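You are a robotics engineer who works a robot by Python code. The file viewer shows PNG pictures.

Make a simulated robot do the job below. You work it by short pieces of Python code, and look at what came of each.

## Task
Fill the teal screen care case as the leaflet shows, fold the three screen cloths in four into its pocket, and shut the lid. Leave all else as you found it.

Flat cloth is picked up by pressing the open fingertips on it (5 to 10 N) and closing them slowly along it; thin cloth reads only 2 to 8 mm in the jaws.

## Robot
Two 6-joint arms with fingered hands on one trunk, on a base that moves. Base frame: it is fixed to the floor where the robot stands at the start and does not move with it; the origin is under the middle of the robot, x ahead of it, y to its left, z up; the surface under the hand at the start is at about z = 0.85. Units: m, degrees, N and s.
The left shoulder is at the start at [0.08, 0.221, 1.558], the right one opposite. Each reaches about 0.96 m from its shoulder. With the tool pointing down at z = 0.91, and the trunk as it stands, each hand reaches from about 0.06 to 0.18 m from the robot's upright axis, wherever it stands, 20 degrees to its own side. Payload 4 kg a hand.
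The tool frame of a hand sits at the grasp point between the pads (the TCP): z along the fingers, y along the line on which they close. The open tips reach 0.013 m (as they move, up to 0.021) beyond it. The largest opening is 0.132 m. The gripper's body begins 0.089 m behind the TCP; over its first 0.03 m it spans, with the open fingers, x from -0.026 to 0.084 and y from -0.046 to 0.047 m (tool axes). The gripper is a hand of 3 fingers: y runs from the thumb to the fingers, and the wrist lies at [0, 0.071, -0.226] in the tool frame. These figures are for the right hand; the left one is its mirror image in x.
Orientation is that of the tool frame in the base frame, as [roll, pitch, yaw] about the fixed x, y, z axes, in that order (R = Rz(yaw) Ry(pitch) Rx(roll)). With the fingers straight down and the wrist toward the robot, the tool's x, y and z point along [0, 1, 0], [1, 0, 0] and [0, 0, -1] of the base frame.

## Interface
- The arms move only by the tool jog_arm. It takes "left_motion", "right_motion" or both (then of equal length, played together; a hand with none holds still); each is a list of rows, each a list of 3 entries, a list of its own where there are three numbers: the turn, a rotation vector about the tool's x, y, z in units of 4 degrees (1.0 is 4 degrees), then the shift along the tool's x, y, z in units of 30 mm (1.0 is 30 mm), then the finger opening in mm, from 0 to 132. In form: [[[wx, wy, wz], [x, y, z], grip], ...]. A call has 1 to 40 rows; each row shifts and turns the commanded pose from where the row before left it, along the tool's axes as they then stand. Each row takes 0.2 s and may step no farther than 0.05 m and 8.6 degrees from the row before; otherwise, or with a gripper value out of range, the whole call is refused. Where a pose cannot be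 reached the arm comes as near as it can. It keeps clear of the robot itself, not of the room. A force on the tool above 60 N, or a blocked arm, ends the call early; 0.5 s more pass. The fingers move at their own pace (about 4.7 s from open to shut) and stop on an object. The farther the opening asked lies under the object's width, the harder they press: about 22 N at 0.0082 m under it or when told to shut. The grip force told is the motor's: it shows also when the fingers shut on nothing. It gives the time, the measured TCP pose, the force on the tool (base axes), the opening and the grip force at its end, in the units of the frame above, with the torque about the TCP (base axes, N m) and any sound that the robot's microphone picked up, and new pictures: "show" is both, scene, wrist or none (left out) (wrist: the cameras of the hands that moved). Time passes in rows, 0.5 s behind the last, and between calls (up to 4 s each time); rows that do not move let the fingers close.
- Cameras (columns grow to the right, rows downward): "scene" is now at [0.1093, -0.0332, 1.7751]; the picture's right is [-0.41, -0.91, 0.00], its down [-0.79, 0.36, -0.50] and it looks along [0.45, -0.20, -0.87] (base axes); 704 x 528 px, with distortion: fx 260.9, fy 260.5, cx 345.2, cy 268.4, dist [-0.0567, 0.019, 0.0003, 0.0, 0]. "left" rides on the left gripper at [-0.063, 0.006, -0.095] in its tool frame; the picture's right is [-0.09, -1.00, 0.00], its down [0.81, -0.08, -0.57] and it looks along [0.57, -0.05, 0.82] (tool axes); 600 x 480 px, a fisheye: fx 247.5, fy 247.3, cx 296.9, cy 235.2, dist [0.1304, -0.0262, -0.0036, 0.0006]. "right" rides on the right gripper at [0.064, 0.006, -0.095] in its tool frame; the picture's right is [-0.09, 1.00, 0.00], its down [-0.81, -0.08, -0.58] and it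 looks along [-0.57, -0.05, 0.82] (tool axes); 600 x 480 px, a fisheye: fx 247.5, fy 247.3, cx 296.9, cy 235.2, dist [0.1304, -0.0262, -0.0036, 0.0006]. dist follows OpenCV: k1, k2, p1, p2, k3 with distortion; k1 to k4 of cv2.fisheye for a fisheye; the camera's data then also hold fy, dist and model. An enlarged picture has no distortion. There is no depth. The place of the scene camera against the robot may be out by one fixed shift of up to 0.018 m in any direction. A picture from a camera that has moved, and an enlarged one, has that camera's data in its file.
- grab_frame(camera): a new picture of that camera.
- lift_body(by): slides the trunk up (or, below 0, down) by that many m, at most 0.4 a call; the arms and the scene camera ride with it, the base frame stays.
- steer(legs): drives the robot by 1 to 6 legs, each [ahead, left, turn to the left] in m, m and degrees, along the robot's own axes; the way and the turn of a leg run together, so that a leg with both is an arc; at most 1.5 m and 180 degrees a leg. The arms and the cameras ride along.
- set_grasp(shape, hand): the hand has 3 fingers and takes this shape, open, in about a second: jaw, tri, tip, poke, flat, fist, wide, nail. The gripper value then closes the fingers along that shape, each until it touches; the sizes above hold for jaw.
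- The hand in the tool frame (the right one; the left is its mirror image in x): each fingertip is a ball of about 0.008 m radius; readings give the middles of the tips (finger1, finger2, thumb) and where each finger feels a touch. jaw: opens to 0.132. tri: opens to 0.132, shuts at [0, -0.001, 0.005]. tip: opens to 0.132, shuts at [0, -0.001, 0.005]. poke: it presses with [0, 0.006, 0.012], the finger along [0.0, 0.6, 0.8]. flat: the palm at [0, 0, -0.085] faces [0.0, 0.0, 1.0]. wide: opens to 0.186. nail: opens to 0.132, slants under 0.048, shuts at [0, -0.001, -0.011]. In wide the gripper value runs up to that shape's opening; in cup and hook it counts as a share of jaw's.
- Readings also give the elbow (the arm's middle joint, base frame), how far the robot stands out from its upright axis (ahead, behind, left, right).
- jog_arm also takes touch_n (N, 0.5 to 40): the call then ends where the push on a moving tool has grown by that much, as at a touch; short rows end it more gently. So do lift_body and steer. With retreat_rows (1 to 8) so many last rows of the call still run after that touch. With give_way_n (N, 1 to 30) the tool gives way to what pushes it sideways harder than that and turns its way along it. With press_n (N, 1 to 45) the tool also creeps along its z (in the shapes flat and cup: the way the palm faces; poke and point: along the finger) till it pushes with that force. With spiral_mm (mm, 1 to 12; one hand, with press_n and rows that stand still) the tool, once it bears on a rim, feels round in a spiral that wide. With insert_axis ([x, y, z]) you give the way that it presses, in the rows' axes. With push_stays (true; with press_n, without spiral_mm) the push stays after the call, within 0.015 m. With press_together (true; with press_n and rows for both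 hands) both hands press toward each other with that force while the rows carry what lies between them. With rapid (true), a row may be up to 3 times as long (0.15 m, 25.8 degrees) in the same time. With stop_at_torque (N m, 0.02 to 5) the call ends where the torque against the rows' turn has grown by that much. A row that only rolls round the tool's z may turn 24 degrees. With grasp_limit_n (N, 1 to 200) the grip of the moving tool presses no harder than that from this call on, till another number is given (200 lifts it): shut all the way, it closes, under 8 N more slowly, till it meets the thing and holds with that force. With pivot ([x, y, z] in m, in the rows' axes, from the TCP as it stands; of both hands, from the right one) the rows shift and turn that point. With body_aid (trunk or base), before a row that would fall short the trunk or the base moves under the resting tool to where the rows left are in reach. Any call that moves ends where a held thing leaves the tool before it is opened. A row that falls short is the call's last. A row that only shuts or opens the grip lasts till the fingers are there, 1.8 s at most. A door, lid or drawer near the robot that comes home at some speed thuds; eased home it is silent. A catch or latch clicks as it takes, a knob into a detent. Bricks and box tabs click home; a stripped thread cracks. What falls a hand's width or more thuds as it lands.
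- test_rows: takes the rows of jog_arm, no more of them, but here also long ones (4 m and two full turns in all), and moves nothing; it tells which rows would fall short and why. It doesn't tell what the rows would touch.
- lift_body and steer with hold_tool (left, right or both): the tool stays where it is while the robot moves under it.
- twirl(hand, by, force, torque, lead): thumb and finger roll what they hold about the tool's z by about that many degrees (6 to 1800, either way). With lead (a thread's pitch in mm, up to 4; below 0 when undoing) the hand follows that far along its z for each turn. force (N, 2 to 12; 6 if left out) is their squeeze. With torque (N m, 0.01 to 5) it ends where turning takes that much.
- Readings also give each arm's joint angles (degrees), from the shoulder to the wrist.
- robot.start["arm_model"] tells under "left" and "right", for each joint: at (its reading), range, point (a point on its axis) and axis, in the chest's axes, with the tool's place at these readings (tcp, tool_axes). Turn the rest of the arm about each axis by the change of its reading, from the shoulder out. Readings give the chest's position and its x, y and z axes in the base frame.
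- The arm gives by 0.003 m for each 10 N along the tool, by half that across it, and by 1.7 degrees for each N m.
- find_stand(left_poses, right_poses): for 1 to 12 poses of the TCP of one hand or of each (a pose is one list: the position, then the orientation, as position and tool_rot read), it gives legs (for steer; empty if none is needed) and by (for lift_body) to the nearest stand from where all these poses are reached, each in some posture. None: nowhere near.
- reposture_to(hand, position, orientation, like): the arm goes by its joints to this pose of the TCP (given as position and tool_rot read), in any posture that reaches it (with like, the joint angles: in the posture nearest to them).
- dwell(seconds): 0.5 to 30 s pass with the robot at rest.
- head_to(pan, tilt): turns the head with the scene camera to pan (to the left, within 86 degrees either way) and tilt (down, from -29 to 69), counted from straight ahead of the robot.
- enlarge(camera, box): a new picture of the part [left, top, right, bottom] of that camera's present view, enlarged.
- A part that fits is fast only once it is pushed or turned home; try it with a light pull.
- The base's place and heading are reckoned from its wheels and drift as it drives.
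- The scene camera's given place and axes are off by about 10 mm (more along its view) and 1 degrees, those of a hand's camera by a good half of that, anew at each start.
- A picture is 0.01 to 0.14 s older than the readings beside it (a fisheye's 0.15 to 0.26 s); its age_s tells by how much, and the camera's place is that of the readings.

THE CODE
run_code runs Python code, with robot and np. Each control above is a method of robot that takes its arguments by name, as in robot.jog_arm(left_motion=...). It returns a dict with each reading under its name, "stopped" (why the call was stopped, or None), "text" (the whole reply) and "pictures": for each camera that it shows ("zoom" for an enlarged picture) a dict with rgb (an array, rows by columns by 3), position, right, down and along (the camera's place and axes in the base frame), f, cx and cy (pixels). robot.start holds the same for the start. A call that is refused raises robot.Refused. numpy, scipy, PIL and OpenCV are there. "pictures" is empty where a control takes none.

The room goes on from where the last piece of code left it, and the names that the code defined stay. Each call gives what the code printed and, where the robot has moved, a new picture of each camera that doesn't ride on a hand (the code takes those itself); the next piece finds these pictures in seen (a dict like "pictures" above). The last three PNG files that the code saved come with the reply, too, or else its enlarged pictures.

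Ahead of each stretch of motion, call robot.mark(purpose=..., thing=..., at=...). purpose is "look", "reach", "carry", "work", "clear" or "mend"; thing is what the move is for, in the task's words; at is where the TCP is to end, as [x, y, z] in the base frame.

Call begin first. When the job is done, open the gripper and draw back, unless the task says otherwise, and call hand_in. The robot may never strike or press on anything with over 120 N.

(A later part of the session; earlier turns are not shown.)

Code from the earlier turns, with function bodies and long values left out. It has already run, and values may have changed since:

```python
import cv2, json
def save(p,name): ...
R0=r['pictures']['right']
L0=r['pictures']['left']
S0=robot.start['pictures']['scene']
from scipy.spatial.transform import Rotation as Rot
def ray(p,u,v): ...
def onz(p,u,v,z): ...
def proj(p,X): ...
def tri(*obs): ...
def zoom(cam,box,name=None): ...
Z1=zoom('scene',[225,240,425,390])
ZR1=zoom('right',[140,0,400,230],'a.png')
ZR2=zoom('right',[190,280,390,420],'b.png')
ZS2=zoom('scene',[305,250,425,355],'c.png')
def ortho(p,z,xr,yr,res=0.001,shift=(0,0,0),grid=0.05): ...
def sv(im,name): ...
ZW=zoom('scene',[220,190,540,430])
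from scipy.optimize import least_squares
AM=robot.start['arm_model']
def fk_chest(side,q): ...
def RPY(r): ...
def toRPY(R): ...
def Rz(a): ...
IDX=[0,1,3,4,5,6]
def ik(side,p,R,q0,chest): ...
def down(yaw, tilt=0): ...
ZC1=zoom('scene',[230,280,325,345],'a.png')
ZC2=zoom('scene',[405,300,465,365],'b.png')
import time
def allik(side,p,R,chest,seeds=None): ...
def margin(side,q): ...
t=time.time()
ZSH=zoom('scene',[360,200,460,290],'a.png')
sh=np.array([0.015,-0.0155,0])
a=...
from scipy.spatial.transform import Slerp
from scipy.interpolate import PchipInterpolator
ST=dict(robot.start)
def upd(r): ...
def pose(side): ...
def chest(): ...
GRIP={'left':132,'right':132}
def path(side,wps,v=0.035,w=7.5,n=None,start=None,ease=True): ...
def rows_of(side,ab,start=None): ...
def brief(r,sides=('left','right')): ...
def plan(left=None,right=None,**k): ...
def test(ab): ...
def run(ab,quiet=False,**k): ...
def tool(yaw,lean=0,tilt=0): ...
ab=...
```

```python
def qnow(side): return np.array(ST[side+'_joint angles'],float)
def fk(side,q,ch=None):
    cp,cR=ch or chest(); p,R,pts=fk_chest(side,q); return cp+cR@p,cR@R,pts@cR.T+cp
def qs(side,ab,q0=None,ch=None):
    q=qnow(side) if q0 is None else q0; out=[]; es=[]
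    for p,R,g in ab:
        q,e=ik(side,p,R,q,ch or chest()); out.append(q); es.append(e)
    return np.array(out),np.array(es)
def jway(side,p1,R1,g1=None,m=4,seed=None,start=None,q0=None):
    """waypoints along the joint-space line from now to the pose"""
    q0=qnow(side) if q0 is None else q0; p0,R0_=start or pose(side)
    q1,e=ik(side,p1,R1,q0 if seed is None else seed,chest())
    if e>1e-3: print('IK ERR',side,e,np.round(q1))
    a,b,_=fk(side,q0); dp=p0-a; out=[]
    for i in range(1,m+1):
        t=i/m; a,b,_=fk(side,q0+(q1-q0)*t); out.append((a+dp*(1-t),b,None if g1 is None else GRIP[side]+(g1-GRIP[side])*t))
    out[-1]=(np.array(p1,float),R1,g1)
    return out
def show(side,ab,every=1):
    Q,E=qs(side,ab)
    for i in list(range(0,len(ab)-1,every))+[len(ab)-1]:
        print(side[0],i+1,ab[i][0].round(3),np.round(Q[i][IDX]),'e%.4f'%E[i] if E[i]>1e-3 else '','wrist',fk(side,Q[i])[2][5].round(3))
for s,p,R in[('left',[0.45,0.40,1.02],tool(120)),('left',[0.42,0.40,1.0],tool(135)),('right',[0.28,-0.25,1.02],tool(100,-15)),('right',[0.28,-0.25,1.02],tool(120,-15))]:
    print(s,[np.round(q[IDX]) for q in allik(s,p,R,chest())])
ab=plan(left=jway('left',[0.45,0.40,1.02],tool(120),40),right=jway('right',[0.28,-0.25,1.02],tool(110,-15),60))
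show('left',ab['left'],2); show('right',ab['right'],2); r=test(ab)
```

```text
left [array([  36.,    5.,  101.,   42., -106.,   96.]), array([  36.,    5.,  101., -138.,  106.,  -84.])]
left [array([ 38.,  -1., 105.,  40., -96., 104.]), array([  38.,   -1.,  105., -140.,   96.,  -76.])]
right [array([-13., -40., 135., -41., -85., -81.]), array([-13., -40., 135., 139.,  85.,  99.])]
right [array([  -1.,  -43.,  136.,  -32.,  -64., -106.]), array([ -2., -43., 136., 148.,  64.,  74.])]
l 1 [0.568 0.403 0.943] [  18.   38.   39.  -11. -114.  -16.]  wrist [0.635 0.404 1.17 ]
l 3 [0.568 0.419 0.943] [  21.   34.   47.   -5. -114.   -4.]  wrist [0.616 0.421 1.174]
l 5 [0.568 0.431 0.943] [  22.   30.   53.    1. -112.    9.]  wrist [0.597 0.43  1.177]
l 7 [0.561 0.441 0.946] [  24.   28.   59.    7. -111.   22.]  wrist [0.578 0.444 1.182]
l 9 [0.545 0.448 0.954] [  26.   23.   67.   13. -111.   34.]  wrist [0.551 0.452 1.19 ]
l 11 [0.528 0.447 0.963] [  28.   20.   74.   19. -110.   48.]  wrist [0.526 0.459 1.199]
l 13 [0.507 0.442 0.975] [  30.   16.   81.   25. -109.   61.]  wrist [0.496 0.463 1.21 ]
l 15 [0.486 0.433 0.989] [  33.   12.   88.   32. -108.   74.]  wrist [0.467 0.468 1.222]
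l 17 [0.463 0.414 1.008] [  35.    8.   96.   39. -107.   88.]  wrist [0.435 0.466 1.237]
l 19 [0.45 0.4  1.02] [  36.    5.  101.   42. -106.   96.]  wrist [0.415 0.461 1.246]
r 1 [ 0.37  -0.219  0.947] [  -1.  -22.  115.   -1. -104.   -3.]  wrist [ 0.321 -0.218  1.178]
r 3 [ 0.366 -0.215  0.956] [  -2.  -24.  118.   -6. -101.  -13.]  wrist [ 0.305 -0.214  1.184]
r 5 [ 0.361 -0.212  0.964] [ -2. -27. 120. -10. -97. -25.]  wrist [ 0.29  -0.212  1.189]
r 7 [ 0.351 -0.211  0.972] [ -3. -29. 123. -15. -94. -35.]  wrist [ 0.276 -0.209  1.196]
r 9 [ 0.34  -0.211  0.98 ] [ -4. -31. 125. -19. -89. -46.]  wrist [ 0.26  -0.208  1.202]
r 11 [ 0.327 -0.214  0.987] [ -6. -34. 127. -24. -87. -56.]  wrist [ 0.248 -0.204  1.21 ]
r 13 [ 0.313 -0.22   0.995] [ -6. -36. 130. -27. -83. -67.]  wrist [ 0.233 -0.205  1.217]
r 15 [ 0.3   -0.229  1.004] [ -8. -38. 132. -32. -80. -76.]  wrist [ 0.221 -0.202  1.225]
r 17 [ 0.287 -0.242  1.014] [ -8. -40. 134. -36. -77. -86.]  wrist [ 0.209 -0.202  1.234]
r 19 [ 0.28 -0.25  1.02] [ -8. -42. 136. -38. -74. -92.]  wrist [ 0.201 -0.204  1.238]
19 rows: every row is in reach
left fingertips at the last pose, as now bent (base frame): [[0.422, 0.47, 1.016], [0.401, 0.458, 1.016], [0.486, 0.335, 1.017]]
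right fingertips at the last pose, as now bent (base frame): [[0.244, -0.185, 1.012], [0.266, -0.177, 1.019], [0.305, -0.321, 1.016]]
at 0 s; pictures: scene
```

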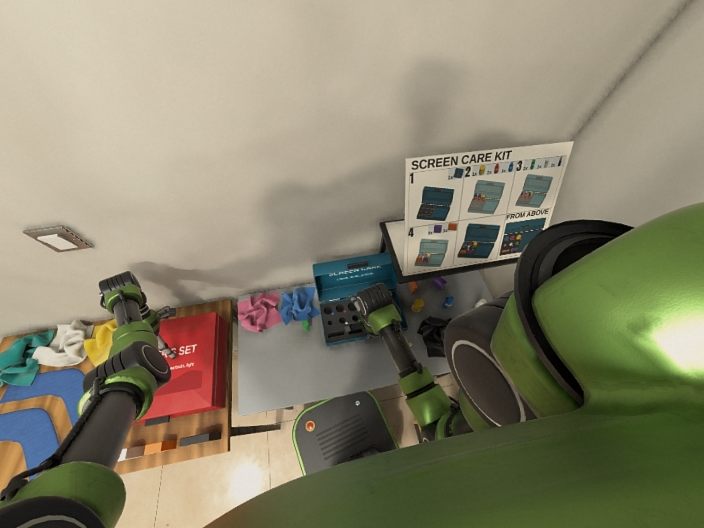

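```python
wl=jway('left',[0.43,0.41,1.02],tool(120),40)
wl=[(p+np.array([0,0,dz]),R,g) for (p,R,g),dz in zip(wl,(0.015,0.02,0.012,0))]
ab=plan(left=wl,right=jway('right',[0.28,-0.25,1.02],tool(110,-15),60))
t=robot.test_rows(**{s+'_motion':rows_of(s,a) for s,a in ab.items()}); print(t['text'][:200])
if 'every row' in t['text']:
    robot.mark(purpose='reach',thing='screen care items (hands up, clear of the lid)',at=[0.28,-0.25,1.02])
    r=run(ab)
    R1=robot.grab_frame(camera='right')['pictures']['right']; save(R1,'a.png')
    L1=robot.grab_frame(camera='left')['pictures']['left']; save(L1,'b.png')
    S1=robot.grab_frame(camera='scene')['pictures']['scene']
    Z1a=zoom('scene',[300,250,520,415],'c.png')
```

```text
left hand would fall short: row 2, 4, 6, 7, 8, 9, 10, 11, 12, 13, 14, 15, 16, 17, 18 (row 2: joint 5 at its end (1 is at the shoulder); short by 0.005 m and 4.0 degrees; another posture of the arm rea
at 0 s; pictures: scene
```

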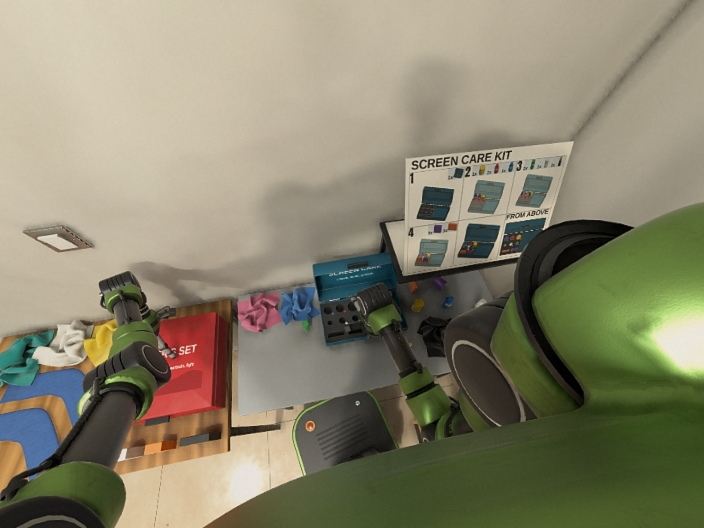

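```python
q0=qnow('left'); q1,e=ik('left',[0.43,0.41,1.02],tool(135),[36,5,0,101,42,-100,100],chest()); print(q1,e)
wl=[]
for t_,b in((0.2,3),(0.4,4),(0.6,3.5),(0.8,2),(1,0)):
    q=q0+(q1-q0)*t_; q[3]+=b; a,R,_=fk('left',q); wl.append((a,R,132-92*t_)); print(a,q)
ab=plan(left=wl,right=jway('right',[0.28,-0.25,1.02],tool(110,-15),60))
def ok(ab):
    t=robot.test_rows(**{s+'_motion':rows_of(s,a) for s,a in ab.items()})['text']
    if 'every row' not in t: print(t)
    return 'every row' in t
if ok(ab):
    robot.mark(purpose='reach',thing='screen care items (hands up, clear of the lid)',at=[0.28,-0.25,1.02])
    r=run(ab)
    R1=robot.grab_frame(camera='right')['pictures']['right']; save(R1,'a.png')
    L1=robot.grab_frame(camera='left')['pictures']['left']; save(L1,'b.png')
    S1=robot.grab_frame(camera='scene')['pictures']['scene']
    Z1a=zoom('scene',[300,250,520,415],'c.png')
```

```text
[ 38.5666   1.1294   0.     105.6191  40.2526 -98.7358 105.703 ] 3.2100582123091707e-09
[0.5816 0.4408 0.9562] [  21.8733   30.4659    0.       55.4838   -1.9495 -111.8272    5.8606]
[0.5622 0.4691 0.9715] [  26.0467   23.1318    0.       69.7676    8.601  -108.5543   30.8212]
[0.5208 0.4746 0.9842] [  30.22     15.7977    0.       82.5514   19.1515 -105.2815   55.7818]
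[0.4727 0.454  0.9974] [  34.3933    8.4635    0.       94.3353   29.702  -102.0086   80.7424]
[0.43 0.41 1.02] [ 38.5666   1.1294   0.     105.6191  40.2526 -98.7358 105.703 ]
t 5.5 stopped: None chest z 1.5574
  left [0.4289, 0.4096, 1.0212] [-179.9, -0.1, -135.1] F [-0.7, 0.7, -0.3] w 0.0396 gf 0.2 q [38.7, 0.9, 0.0, 106.1, 40.5, -99.1, 105.7]
  right [0.2789, -0.2505, 1.0198] [-180.0, 15.3, -160.2] F [0.2, 0.3, 0.7] w 0.0607 gf 0.1 q [-7.9, -42.3, 0.0, 135.8, -37.8, -73.4, -91.8]
  | left joints allow a turn about the tool's z of: [20.0, -60.0]
  | right joints allow a turn about the tool's z of: [60.0, -40.0]
  err left [-1.1021 -0.4005  1.2023] [-0.1414  0.0001 -0.0999]
  err right [-1.1 -0.5 -0.2] [ 0.1021 -0.2821 -0.2   ]
at 6 s; pictures: scene, a.png, b.png, c.png
```

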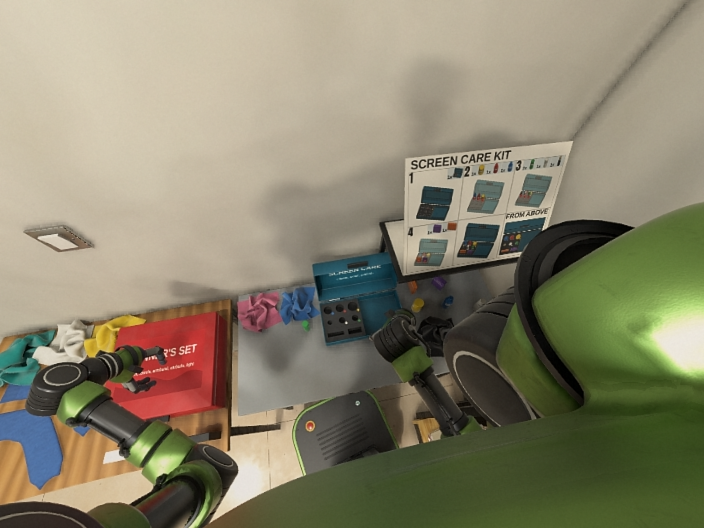

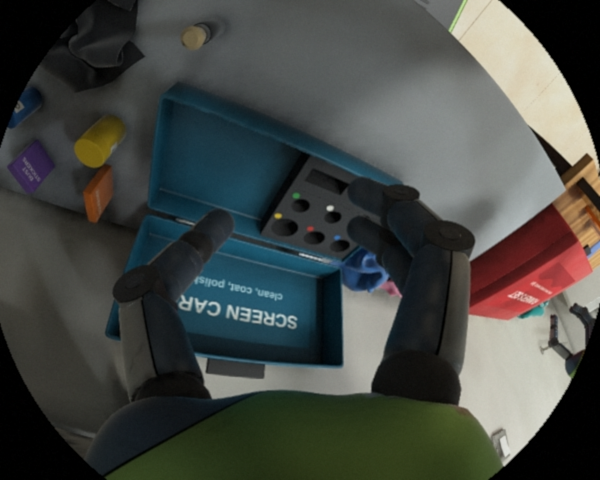

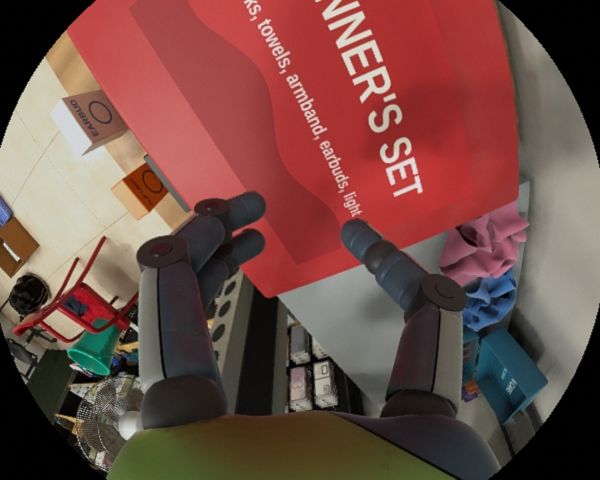

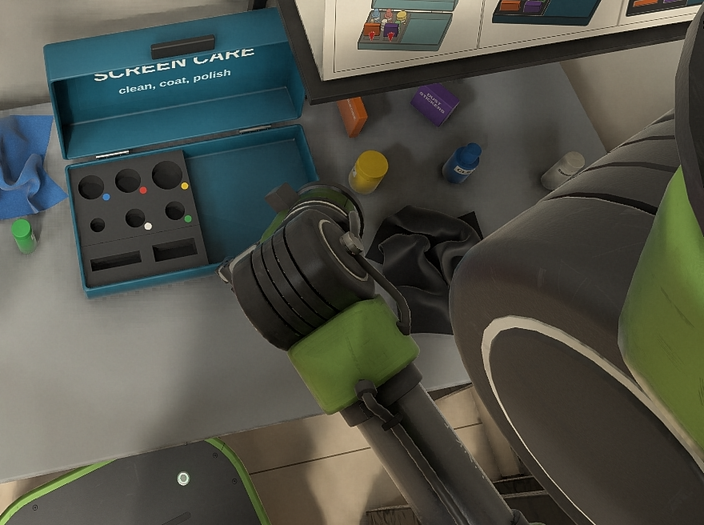

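```python
ZL1=zoom('left',[0,200,380,480],'a.png')
ZS=zoom('scene',[280,360,520,480],'b.png')
ZR1b=zoom('right',[255,145,375,275],'c.png')
for n,uv in[('chair leg',(103,238)),('chair leg2',(78,258)),('cone',(90,360)),('fan',(125,425)),('rack',(300,400)),('rack2',(340,405)),('box',(20,250))]:
    o,d=ray(L1,*uv); print(n,d,onz(L1,*uv,0))
for uv in[(420,420),(440,418),(425,440),(300,420),(370,395),(395,440),(305,470)]:
    print(uv,onz(S1,*uv,0),onz(S1,*uv,0.3))
```

```text
chair leg [-0.7928  0.0958 -0.602 ] [-0.9991  0.6358  0.    ]
chair leg2 [-0.8502  0.1202 -0.5125] [-1.3807  0.7199  0.    ]
cone [-0.9552 -0.1003 -0.2783] [-3.3585  0.0562  0.    ]
fan [-0.9486 -0.2872 -0.133 ] [-7.4887 -1.9509  0.    ]
rack [-0.5988 -0.7363 -0.315 ] [-1.6506 -2.1492  0.    ]
rack2 [-0.487  -0.8237 -0.2904] [-1.4006 -2.7059  0.    ]
box [-0.8686  0.2812 -0.4081] [-1.9044  1.2269  0.    ]
(420, 420) [-0.1009 -0.4313  0.    ] [-0.0658 -0.364   0.3   ]
(440, 418) [-0.1429 -0.5464 -0.    ] [-0.1007 -0.4597  0.3   ]
(425, 440) [-0.2016 -0.4034  0.    ] [-0.1494 -0.3409  0.3   ]
(300, 420) [0.1949 0.2214 0.    ] [0.18   0.1784 0.3   ]
(370, 395) [ 0.1471 -0.2213  0.    ] [ 0.1404 -0.1895  0.3   ]
(395, 440) [-0.1282 -0.245   0.    ] [-0.0884 -0.2093  0.3   ]
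(305, 470) [-0.0487  0.2798  0.    ] [-0.0224  0.2269  0.3   ]
at 6 s; pictures: a.png, b.png, c.png
```

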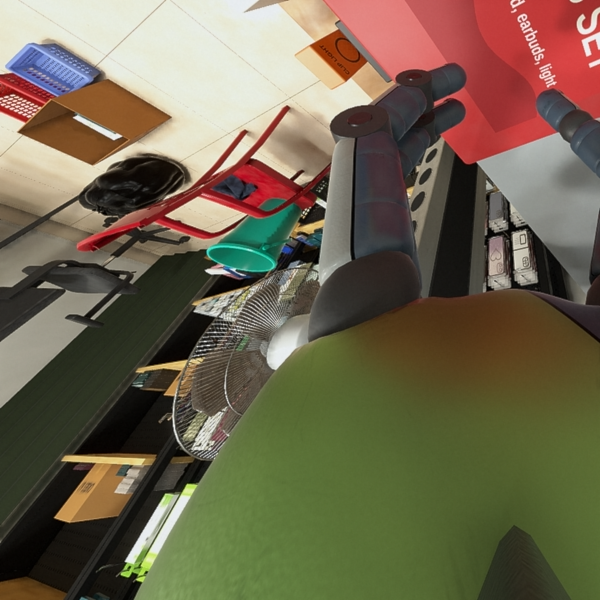

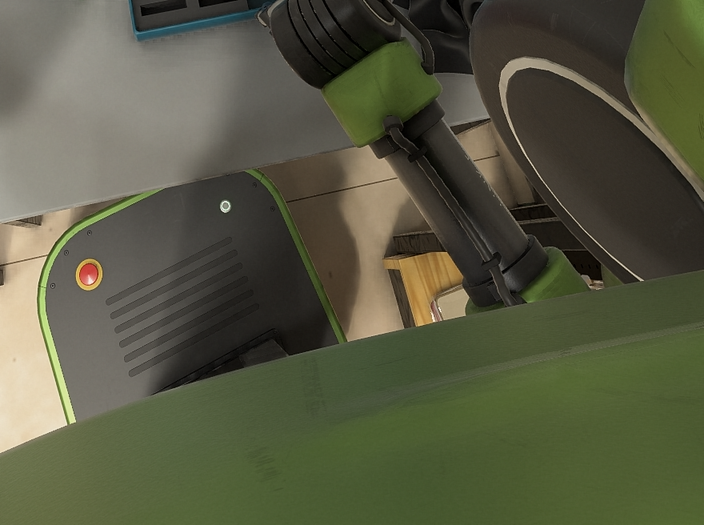

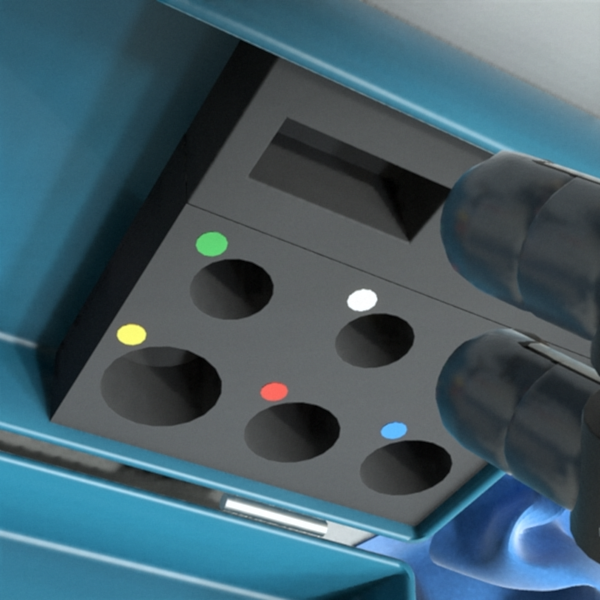

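```python
robot.mark(purpose='look',thing='red bottle and the rack on the right',at=[0.28,-0.25,1.02])
r=upd(robot.head_to(pan=-70,tilt=45)); S2=r['pictures']['scene']; print({k:v for k,v in S2.items() if k!='rgb'})
```

```text
{'position': array([ 0.0671, -0.0978,  1.8003]), 'right': array([-0.9394, -0.3429,  0.0008]), 'down': array([-0.2427,  0.6635, -0.7077]), 'along': array([ 0.2422, -0.665 , -0.7065]), 'f': 260.9, 'cx': 345.2, 'cy': 268.4, 'fy': 260.5, 'dist': array([-0.0567,  0.019 ,  0.0003,  0.    ,  0.    ]), 'model': 'radial', 'age_s': 0.049}
at 7 s; pictures: scene
```

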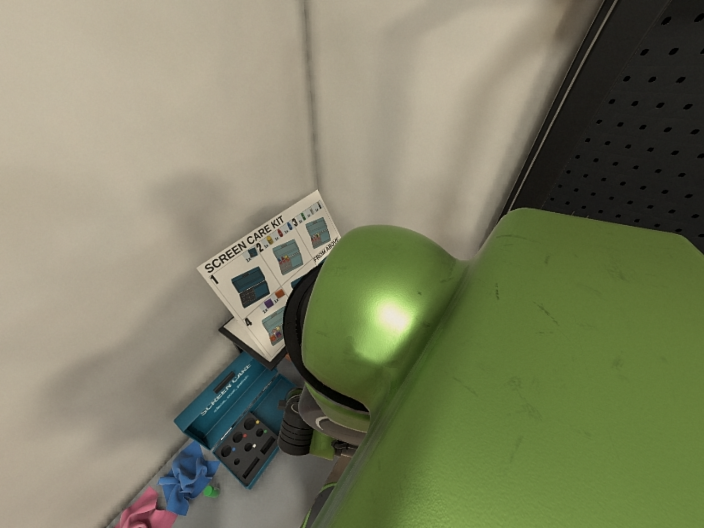

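```python
robot.mark(purpose='look',thing='table with the case and items',at=[0.28,-0.25,1.02])
r=upd(robot.head_to(pan=-10,tilt=60)); S3=r['pictures']['scene']
Z3a=zoom('scene',[330,200,560,372])
robot.mark(purpose='reach',thing='screen care items (stand square to the table)',at=[0.145,-0.27,1.02])
r=upd(robot.steer(legs=[[-0.08,0.03,-12.8]])); brief(r); print(r['robot x, y, heading'],r['chest position'],r['chest axes'])
S4=r['pictures']['scene']
```

```text
t 10.8 stopped: None chest z 1.5574
  left [0.4322, 0.3462, 1.0207] [-179.9, -0.1, -147.7] F [0.1, 0.8, 0.1] w 0.0396 gf 0.0 q [38.8, 0.9, 0.0, 106.1, 40.5, -99.2, 105.7]
  right [0.1426, -0.266, 1.0199] [-180.0, 15.2, -172.8] F [-0.2, -0.7, 1.2] w 0.0607 gf 0.1 q [-7.9, -42.3, 0.0, 135.9, -37.8, -73.5, -91.8]
[-0.082, 0.041, -12.7] [-0.0735, 0.0392, 1.5574] [[0.9761, -0.2171, -0.0018], [0.2171, 0.9761, -0.0003], [0.0018, -0.0001, 1.0]]
at 11 s; pictures: scene, 039_zoom.png
```

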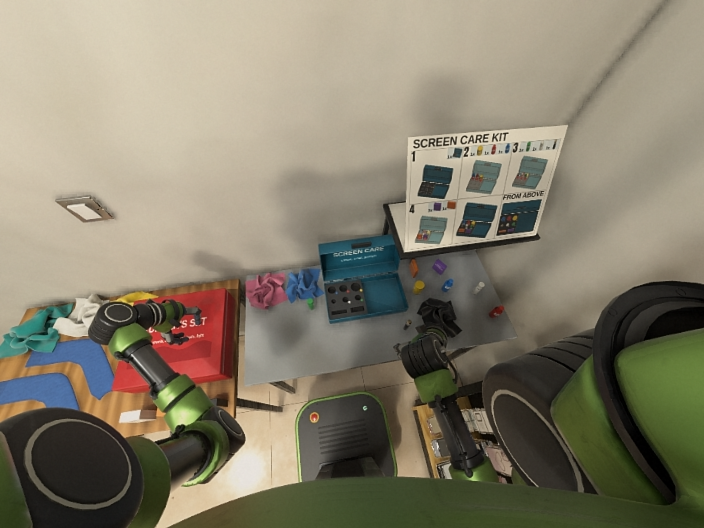

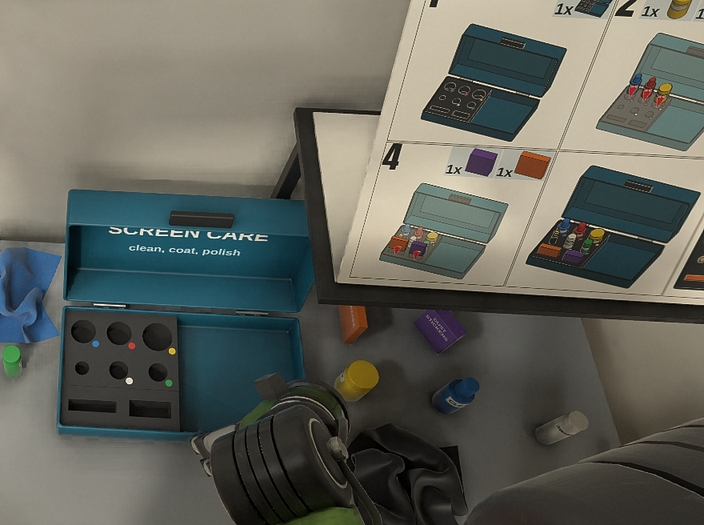

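```python
ZA=zoom('scene',[310,228,430,330],'a.png')
ZB=zoom('scene',[395,245,525,343],'b.png')
R2=robot.grab_frame(camera='right')['pictures']['right']; save(R2,'c.png')
L2=robot.grab_frame(camera='left')['pictures']['left']
ZH=zoom('scene',[315,268,395,328])
ZCc=zoom('scene',[235,255,335,330])
ZSh=zoom('scene',[370,170,550,305])
print(ZA['rgb'].shape,ZB['rgb'].shape)
```

```text
(525, 704, 3) (525, 704, 3)
at 11 s; pictures: a.png, b.png, c.png
```

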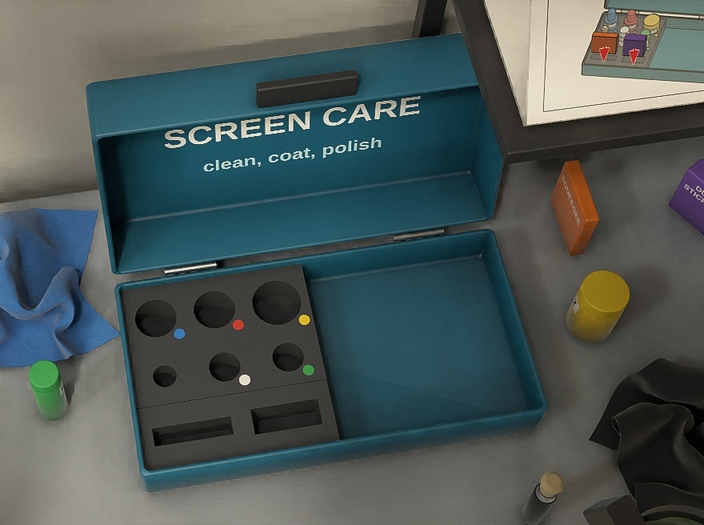

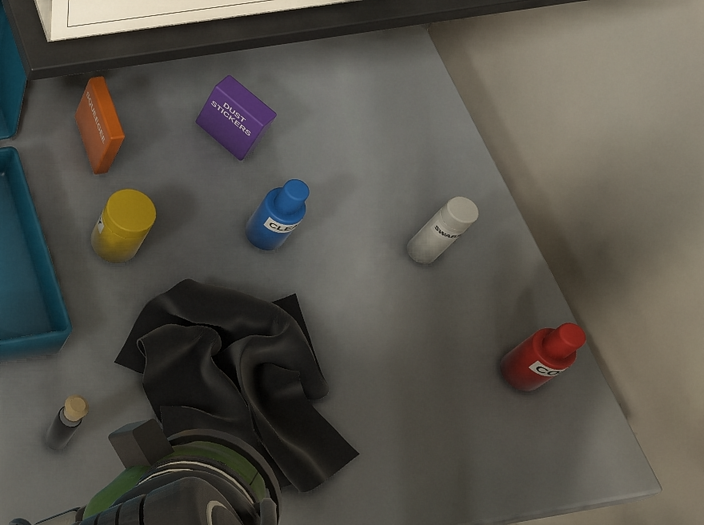

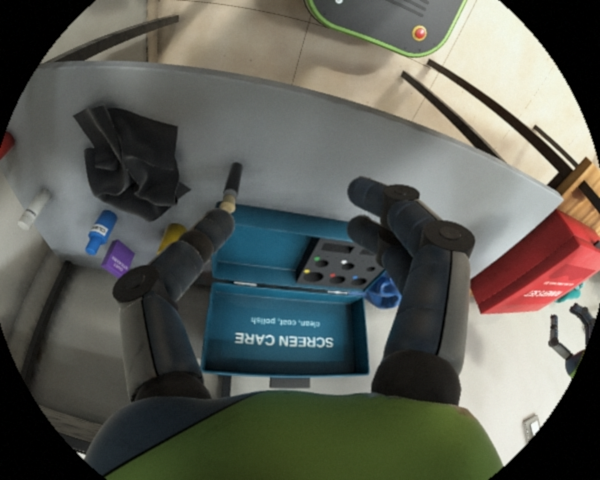

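```python
ZR2a=zoom('right',[290,225,400,335],'a.png')
ZR2b=zoom('right',[190,190,400,400],'b.png')
ZR2c=zoom('right',[10,90,250,300],'c.png')
```

```text
at 11 s; pictures: a.png, b.png, c.png
```

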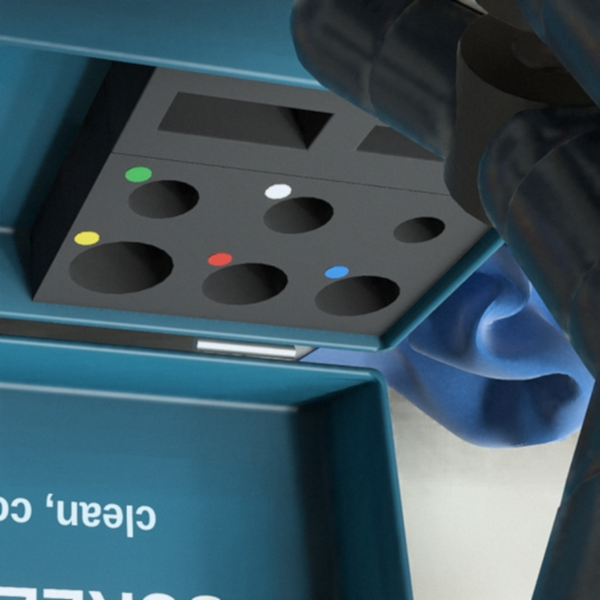

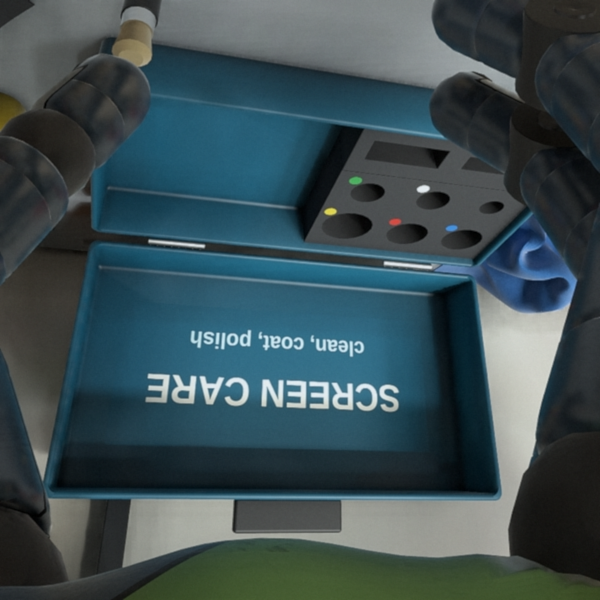

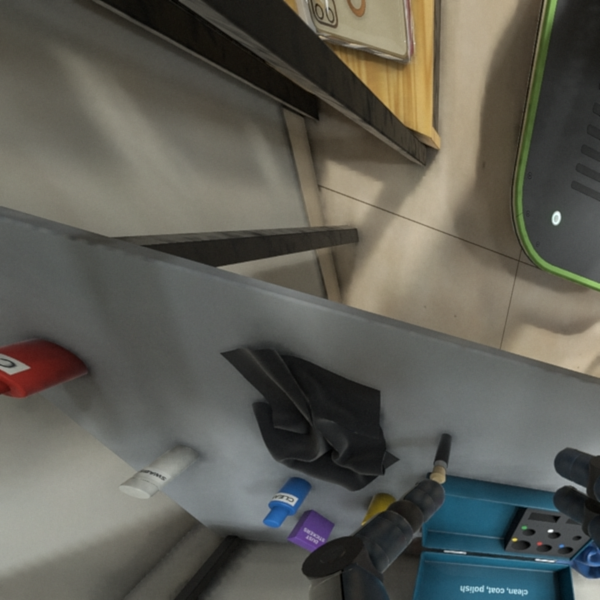

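```python
save(ZSh,'a.png'); save(L2,'b.png'); save(ZH,'c.png')
```

```text
at 11 s; pictures: a.png, b.png, c.png
```

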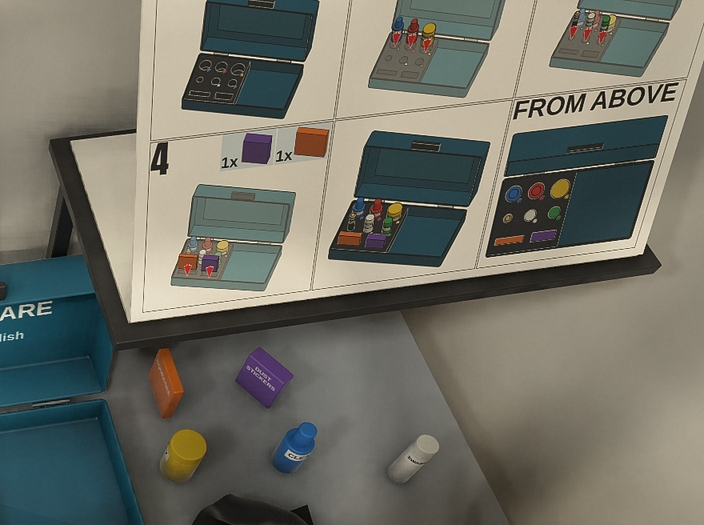

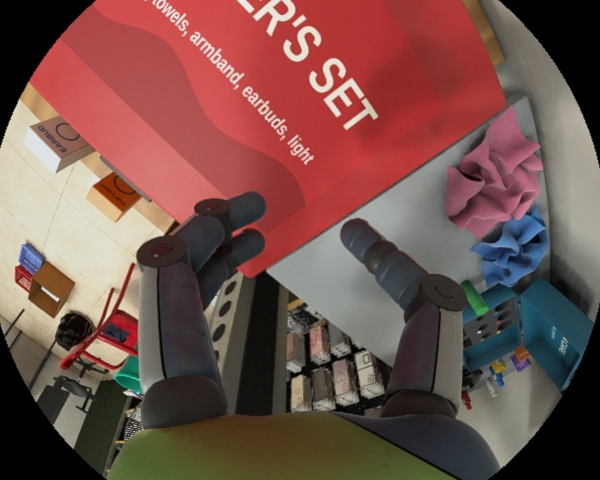

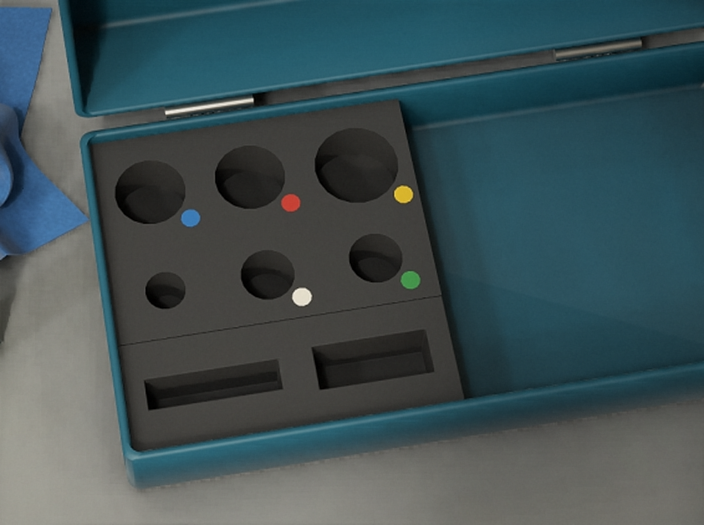

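```python
TH=12.8; RT=Rz(TH)   # base -> table frame
def toB(p): return (RT.T@np.array(p,float)).round(4).tolist()
def pose(side): return RT@np.array(ST[side+'_position'],float),RT@RPY(ST[side+'_tool_rot'])
def chest(): return RT@np.array(ST['chest position'],float),RT@np.array(ST['chest axes'],float).T
def tag(p,cam,parent=None,ses=1):
    q=parent if parent is not None else p
    p['cam']=cam; p['Rp']=np.array([q['right'],q['down'],q['along']]).T; p['ses']=ses; return p
for p in(S0,ZS2,Z1,ZSH,ZW,ZC1,ZC2): tag(p,'scene',S0,0)
for p in(S1,Z1a): tag(p,'scene',S1,0)
tag(S2,'scene',S2,0)
for p in(S3,Z3a): tag(p,'scene',S3,0)
for p in(S4,ZA,ZB,ZH,ZCc,ZSh): tag(p,'scene',S4,1)
for p in(R0,ZR1,ZR2): tag(p,'right',R0,0)
for p in(R1,ZR1b): tag(p,'right',R1,0)
for p in(R2,ZR2a,ZR2b,ZR2c): tag(p,'right',R2,1)
tag(L0,'left',L0,0); tag(L1,'left',L1,0); tag(L2,'left',L2,1)
CAL={'scene':np.zeros(6),'right':np.zeros(6),'left':np.zeros(6),'shift':np.zeros(3),'odo':np.zeros(3)}
def cor(p,C=None):
    C=C or CAL; c=C[p['cam']]; Rp=p['Rp']
    M=Rp@Rot.from_rotvec(c[3:]).as_matrix()@Rp.T
    pos=np.array(p['position'])+Rp@c[:3]
    if p['cam']=='scene': pos=pos+(C['shift'] if p['ses']==0 else Rz(-12.7)@C['shift'])
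    if p['ses']==0:
        O=Rz(np.degrees(C['odo'][2])); pos=O@pos+np.r_[C['odo'][:2],0]; M=O@M
    M=RT@M; q=dict(p); q['position']=RT@pos
    for k in('right','down','along'): q[k]=M@np.array(p[k])
    return q
def blob(p,u,v,r=None):
    im=p['rgb'].astype(float); u0,v0=int(round(u)),int(round(v)); c=np.median(im[v0-1:v0+2,u0-1:u0+2].reshape(-1,3),0)
    r=r or 30; x0,y0=max(u0-r,0),max(v0-r,0); w=im[y0:v0+r+1,x0:u0+r+1]; d=np.linalg.norm(w-c,axis=2)
    th=0.5*np.median(d[d>25]); n,lab=cv2.connectedComponents((d<th).astype(np.uint8)); m=lab==lab[v0-y0,u0-x0]
    yy,xx=np.nonzero(m); return xx.mean()+x0,yy.mean()+y0
OBS=[]
def add(p,sig=1.5,**k):
    for n,uv in k.items():
        if n.startswith('d_'):
            b=blob(p,*uv)
            if np.hypot(b[0]-uv[0],b[1]-uv[1])>4: print('blob far',n,uv,b); b=uv
            OBS.append((p,n,b,0.7))
        else: OBS.append((p,n,uv,sig))
add(ZH,d_b=(190,217),d_r=(290,202),d_y=(403,194),d_w=(301,296),d_g=(410,279),h1a=(165,111),h1b=(254,101),h2a=(554,54),h2b=(642,45),pbl=(312,346),pbr=(426,331),pfr=(433,373),pfl=(318,390),fbr=(401,100),obl=(144,380),obr=(278,360),ofr=(283,389),ofl=(149,410))
add(ZR2a,d_g=(138,174),d_w=(278,191),d_y=(86,238),d_r=(220,259),d_b=(337,272),h1b=(197,345),h1a=(296,353),pfr=(177,92),pbr=(158,129),pbl=(310,149),pfl=(333,113),fbr=(33,299),ofr=(377,126),obr=(356,150))
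add(ZR1b,d_g=(211,243),d_w=(362,299),d_y=(131,334),d_r=(274,391),d_b=(394,430),h1b=(225,504),h1a=(326,528),pfr=(287,118),pbr=(249,177),pbl=(412,241),fbr=(51,420))
add(ZR1,d_b=(428,250),d_r=(411,384),d_w=(311,366),d_g=(308,494),d_y=(388,499),h1a=(537,263),h1b=(515,373),pfl=(185,356),pbl=(246,361),pbr=(252,502),pfr=(201,503),fbr=(463,507),obl=(220,30),obr=(234,305),ofl=(159,4),ofr=(189,298))
add(Z1a,d_b=(106,197),d_r=(143,190),d_y=(184,186),d_w=(148,226),d_g=(187,218),tblue=(471,151),twhite=(574,160),tyel=(372,165))
add(Z3a,d_b=(95,344),d_r=(131,345),d_y=(172,351),d_w=(129,381),d_g=(168,383),tblue=(470,386),twhite=(578,420),tyel=(364,375),shbl=(295,108),shfl=(316,292),lfl=(336,282),Ecare=(268,232))
add(ZS2,d_b=(191,315),d_r=(251,305),d_w=(259,363),d_g=(323,351))
add(ZR2b,h2b=(149,243),h2a=(205,247),Ecare=(146,402),hpol=(191,331),tpen=(130,54))
add(ZA,Ecare=(420,96),hpol=(382,149))
add(ZB,k1=(114,363),k2=(297,293),k3=(359,454),tblue=(296,189),twhite=(462,210),tpen=(76,406),tyel=(132,210))
add(ZR2c,k1=(399,460),k3=(221,353),tblue=(271,523),twhite=(134,491))
add(R1,k1=(145,55),tpen=(194,37),tyel=(90,152))
add(ZC2,k1=(201,262),k2=(481,142))
add(ZSh,shbl=(49,140),shfl=(117,345),lfl=(132,321))
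add(ZSH,shbl=(172,134),shfl=(286,478),lfl=(308,443))
add(S4,1,tfl=(245,385)); add(R2,1.5,tfl=(563,197)); add(L2,1.5,tfl=(267,273))
PT={}
def bundle(extra=None,verbose=True):
    names=sorted({n for _,n,_,_ in OBS if sum(1 for o in OBS if o[1]==n)>1})
    for n in names:
        if n not in PT: PT[n]=tri(*[(cor(p),*uv) for p,m,uv,s in OBS if m==n])[0]
    keys=['scene','right','left','shift','odo']; sz=[6,6,6,3,3]; off=np.r_[0,np.cumsum(sz)]
    sg=np.r_[[.008,.008,.012],[.017]*3,[.005]*3,[.009]*3,[.005]*3,[.009]*3,[.008]*3,[.005,.005,.012]]
    pics={}
    for p,n,uv,s in OBS:
        if n in names: pics.setdefault(id(p),(p,[]))[1].append((names.index(n),uv,s))
    def f(x,det=False):
        C={k:x[off[i]:off[i+1]] for i,k in enumerate(keys)}; X=x[off[-1]:].reshape(-1,3); res=[x[:off[-1]]/sg]; D=[]
        for p,l in pics.values():
            e=proj(cor(p,C),X[[i for i,_,_ in l]])-np.array([uv for _,uv,_ in l]); res.append((e/np.array([s for _,_,s in l])[:,None]).ravel())
            if det: D+= [(p['cam'],names[i],ee.round(1)) for (i,_,s),ee in zip(l,e) if np.hypot(*ee)>2.5*s]
        if extra: res.append(extra(C,dict(zip(names,X))))
        return D if det else np.concatenate(res)
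    x0=np.r_[np.concatenate([CAL[k] for k in keys]),np.concatenate([PT[n] for n in names])]
    s=least_squares(f,x0,loss='soft_l1',f_scale=2,x_scale=0.01,max_nfev=40)
    sd=np.sqrt(np.diag(np.linalg.inv(s.jac.T@s.jac)))
    for i,k in enumerate(keys):
        CAL[k]=s.x[off[i]:off[i+1]]
        if verbose: print(k,(CAL[k]*1000).round(1),'+-',(sd[off[i]:off[i+1]]*1000).round(1))
    for i,n in enumerate(names):
        PT[n]=s.x[off[-1]+3*i:off[-1]+3*i+3]
        if verbose: print(n,PT[n],(sd[off[-1]+3*i:off[-1]+3*i+3]*1000).round(1))
    print('rms',np.sqrt(np.mean(s.fun**2)),f(s.x,True))
bundle()
```

```text
scene [ 15.2   5.8  -6.5  16.8 -12.3  -6.5] +- [5.9 5.6 7.1 5.2 6.  6.6]
right [ 2.8  1.4 -4.5  1.4  2.1 -2.6] +- [1.5 2.6 3.8 2.3 5.1 6. ]
left [ 1.3 -3.6  0.7  4.4  1.6  0.3] +- [4.  4.8 5.  8.9 8.2 9. ]
shift [10.3 -7.4 -1. ] +- [3.  3.1 6.9]
odo [-1.8 -1.   2.6] +- [1.1 1.1 1.6]
Ecare [ 0.5771 -0.239   0.9744] [3.5 2.2 4.7]
d_b [ 0.4609 -0.0407  0.8761] [2.6 1.8 4.6]
d_g [ 0.4161 -0.1303  0.8777] [2.2 1.2 4.6]
d_r [ 0.4609 -0.0853  0.8767] [2.5 1.6 4.6]
d_w [ 0.4159 -0.0829  0.8772] [2.3 1.4 4.6]
d_y [ 0.4569 -0.1349  0.8773] [2.4 1.3 4.6]
fbr [ 0.5033 -0.1417  0.877 ] [2.8 1.6 4.6]
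h1a [ 0.5102 -0.0362  0.8831] [3.  2.1 4.6]
h1b [ 0.5096 -0.0764  0.885 ] [2.9 1.9 4.6]
h2a [ 0.5105 -0.2136  0.886 ] [3.  1.6 4.9]
h2b [ 0.507  -0.2529  0.8893] [3.1 1.6 4.9]
hpol [ 0.5656 -0.2132  0.9266] [3.6 2.1 4.8]
k1 [ 0.3398 -0.3267  0.8514] [2.6 1.8 6.2]
k2 [ 0.3712 -0.4756  0.8487] [ 6.2  8.7 17.8]
k3 [ 0.2492 -0.4724  0.8512] [3.2 4.3 7.4]
lfl [ 0.4207 -0.2404  1.1632] [ 6.9  4.8 12.5]
obl [ 0.3894 -0.0109  0.877 ] [2.3 1.8 4.8]
obr [ 0.3896 -0.0682  0.8769] [2.2 1.4 4.7]
ofl [ 0.3757 -0.0113  0.8769] [2.3 1.8 4.8]
ofr [ 0.3762 -0.0683  0.8775] [2.2 1.4 4.6]
pbl [ 0.3921 -0.0832  0.8774] [2.2 1.3 4.6]
pbr [ 0.392  -0.1323  0.8782] [2.1 1.1 4.6]
pfl [ 0.3736 -0.0837  0.8771] [2.1 1.3 4.6]
pfr [ 0.3735 -0.1323  0.8776] [2.  1.  4.6]
shbl [ 0.6223 -0.2272  1.1539] [13.3  5.9 15.8]
shfl [ 0.4221 -0.2356  1.1284] [ 7.9  5.2 14.9]
tblue [ 0.4216 -0.4679  0.9196] [3.6 2.9 5.7]
tfl [0.1867 0.309  0.836 ] [4.  4.5 5.5]
tpen [ 0.2909 -0.2693  0.9223] [2.  0.7 4.8]
twhite [ 0.3888 -0.5791  0.9177] [3.9 3.9 5.7]
tyel [ 0.434  -0.357   0.8983] [3.7 2.5 6.5]
rms 0.7512130664728106 [('scene', 'shfl', array([2.5, 6.4]))]
at 11 s; pictures: none, as the robot has not moved
```

```python
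def tips(side):
    p,R=pose(side); return np.array(ST[side+'_fingertips'])@R.T+p
def draw(p,pts=(),circ=(),balls=(),lines=(),col=(255,255,0)):
    q=cor(p); im=np.ascontiguousarray(p['rgb']).copy()
    for X in pts:
        u,v=proj(q,X)[0]; cv2.drawMarker(im,(int(round(u)),int(round(v))),(255,0,255),cv2.MARKER_CROSS,9,1)
    t=np.linspace(0,2*np.pi,50)
    L=[np.array(l) for l in lines]
    for c,r in circ: L.append(np.array(c)+r*np.stack([np.cos(t),np.sin(t),0*t],1))
    for c,r in balls:
        d=np.array(c)-q['position']; d/=np.linalg.norm(d); a=np.cross(d,[0.3,0.5,0.8]); a/=np.linalg.norm(a); b=np.cross(d,a)
        L.append(np.array(c)+r*(np.outer(np.cos(t),a)+np.outer(np.sin(t),b)))
    for l in L:
        if len(l)<20: l=np.concatenate([np.linspace(l[i],l[i+1],10) for i in range(len(l)-1)])
        cv2.polylines(im,[np.round(proj(q,l)*16).astype(np.int32)],False,col,1,cv2.LINE_AA,4)
    return im
def grab(cam):
    p=robot.grab_frame(camera=cam)['pictures'][cam]; return tag(p,cam)
def zm(parent,box,name=None):
    p=zoom(parent['cam'],box,name); return tag(p,parent['cam'],parent)
ZRt=zm(R2,[170,130,430,340]); ZLt=zm(L2,[170,130,430,340])
print(ST['right_fingertips'],ST['left_fingertips'])
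TIPR=tips('right'); TIPL=tips('left')
sv(draw(ZRt,pts=TIPR,balls=[(c,0.008) for c in TIPR]),'a.png'); sv(draw(ZLt,pts=TIPL,balls=[(c,0.008) for c in TIPL]),'b.png')
ZL2=zm(L2,[430,95,580,395],'c.png')
```

```text
[[0.0112, 0.0391, 0.0051], [-0.0117, 0.0388, 0.0053], [-0.0002, -0.0391, 0.0046]] [[-0.0119, 0.0279, 0.005], [0.0118, 0.0278, 0.0053], [-0.0003, -0.0292, 0.0043]]
at 11 s; pictures: a.png, b.png, c.png
```

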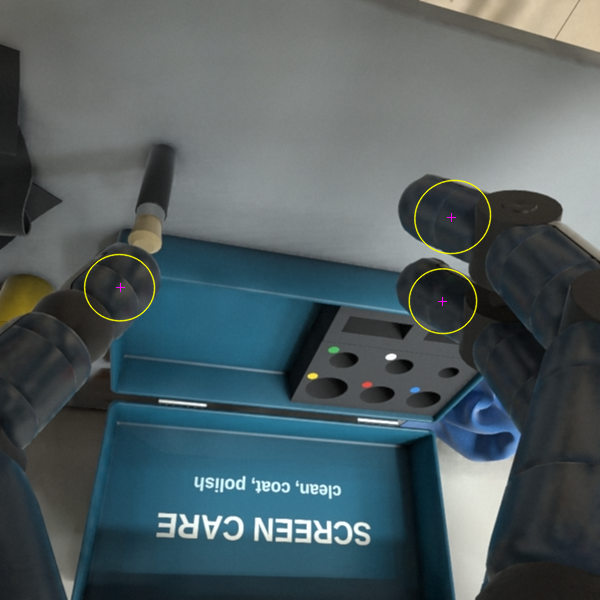

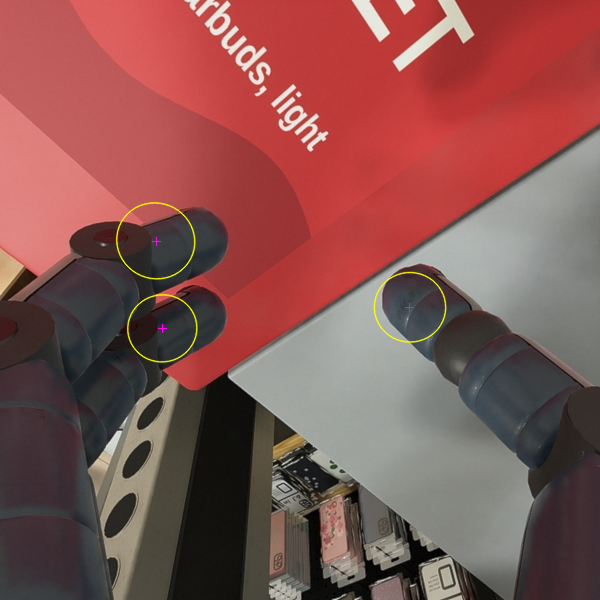

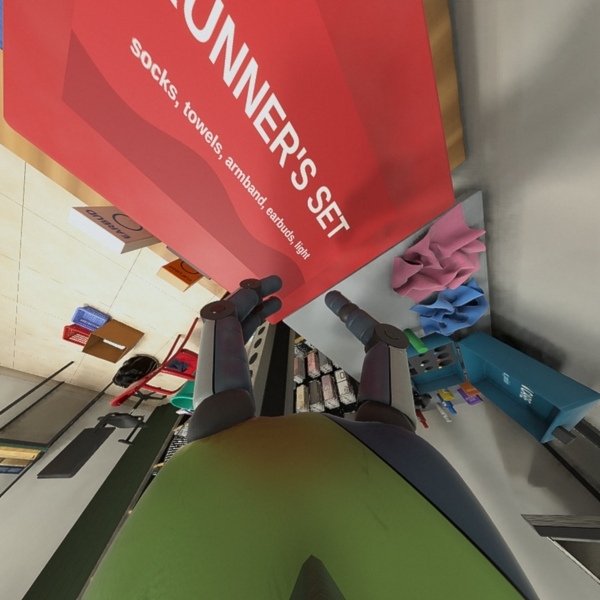

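```python
def ontool(p,side,uv,x,ps=None):
    P,R=ps or pose(side); o,d=ray(cor(p),*uv); o=R.T@(o-P); d=R.T@d; return o+d*(x-o[0])/d[0]
for n,uv,x in[('dip',(401,191),0.02),('pip',(449,235),0.022),('base',(415,375),0.012),('tipend',(347,190),0.012),('thumb ip',(137,283),0.01),('thumb dip',(190,252),0.0),('thumb end',(232,215),0),('thumb base',(165,395),0)]:
    print(n,ontool(R2,'right',uv,x))
ps0=(RT@np.array(robot.start['right_position']),RT@RPY(robot.start['right_tool_rot']))
for n,uv,x in[('dip',(446,193),0.02),('pip',(459,240),0.022),('tipend',(422,177),0.012),('thumb ip',(135,283),0.01)]:
    print('open',n,ontool(R0,'right',uv,x,ps0))
ZI1=zm(S4,[402,250,462,298],'a.png'); ZI2=zm(S4,[465,275,515,325],'b.png'); ZI3=zm(S4,[392,305,432,340],'c.png'); ZI4=zm(S4,[292,285,332,318])
```

```text
dip [ 0.02    0.0471 -0.009 ]
pip [ 0.022   0.0498 -0.0435]
base [ 0.012   0.0287 -0.0781]
tipend [0.012  0.0283 0.0118]
thumb ip [ 0.01   -0.0541 -0.0432]
thumb dip [ 0.     -0.0469 -0.0136]
thumb end [ 0.     -0.0334  0.0175]
thumb base [ 0.     -0.0334 -0.0774]
open dip [ 0.02    0.0648 -0.0136]
open pip [ 0.022   0.0507 -0.0472]
open tipend [0.012  0.0716 0.0222]
open thumb ip [ 0.01   -0.0552 -0.0441]
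at 11 s; pictures: a.png, b.png, c.png
```

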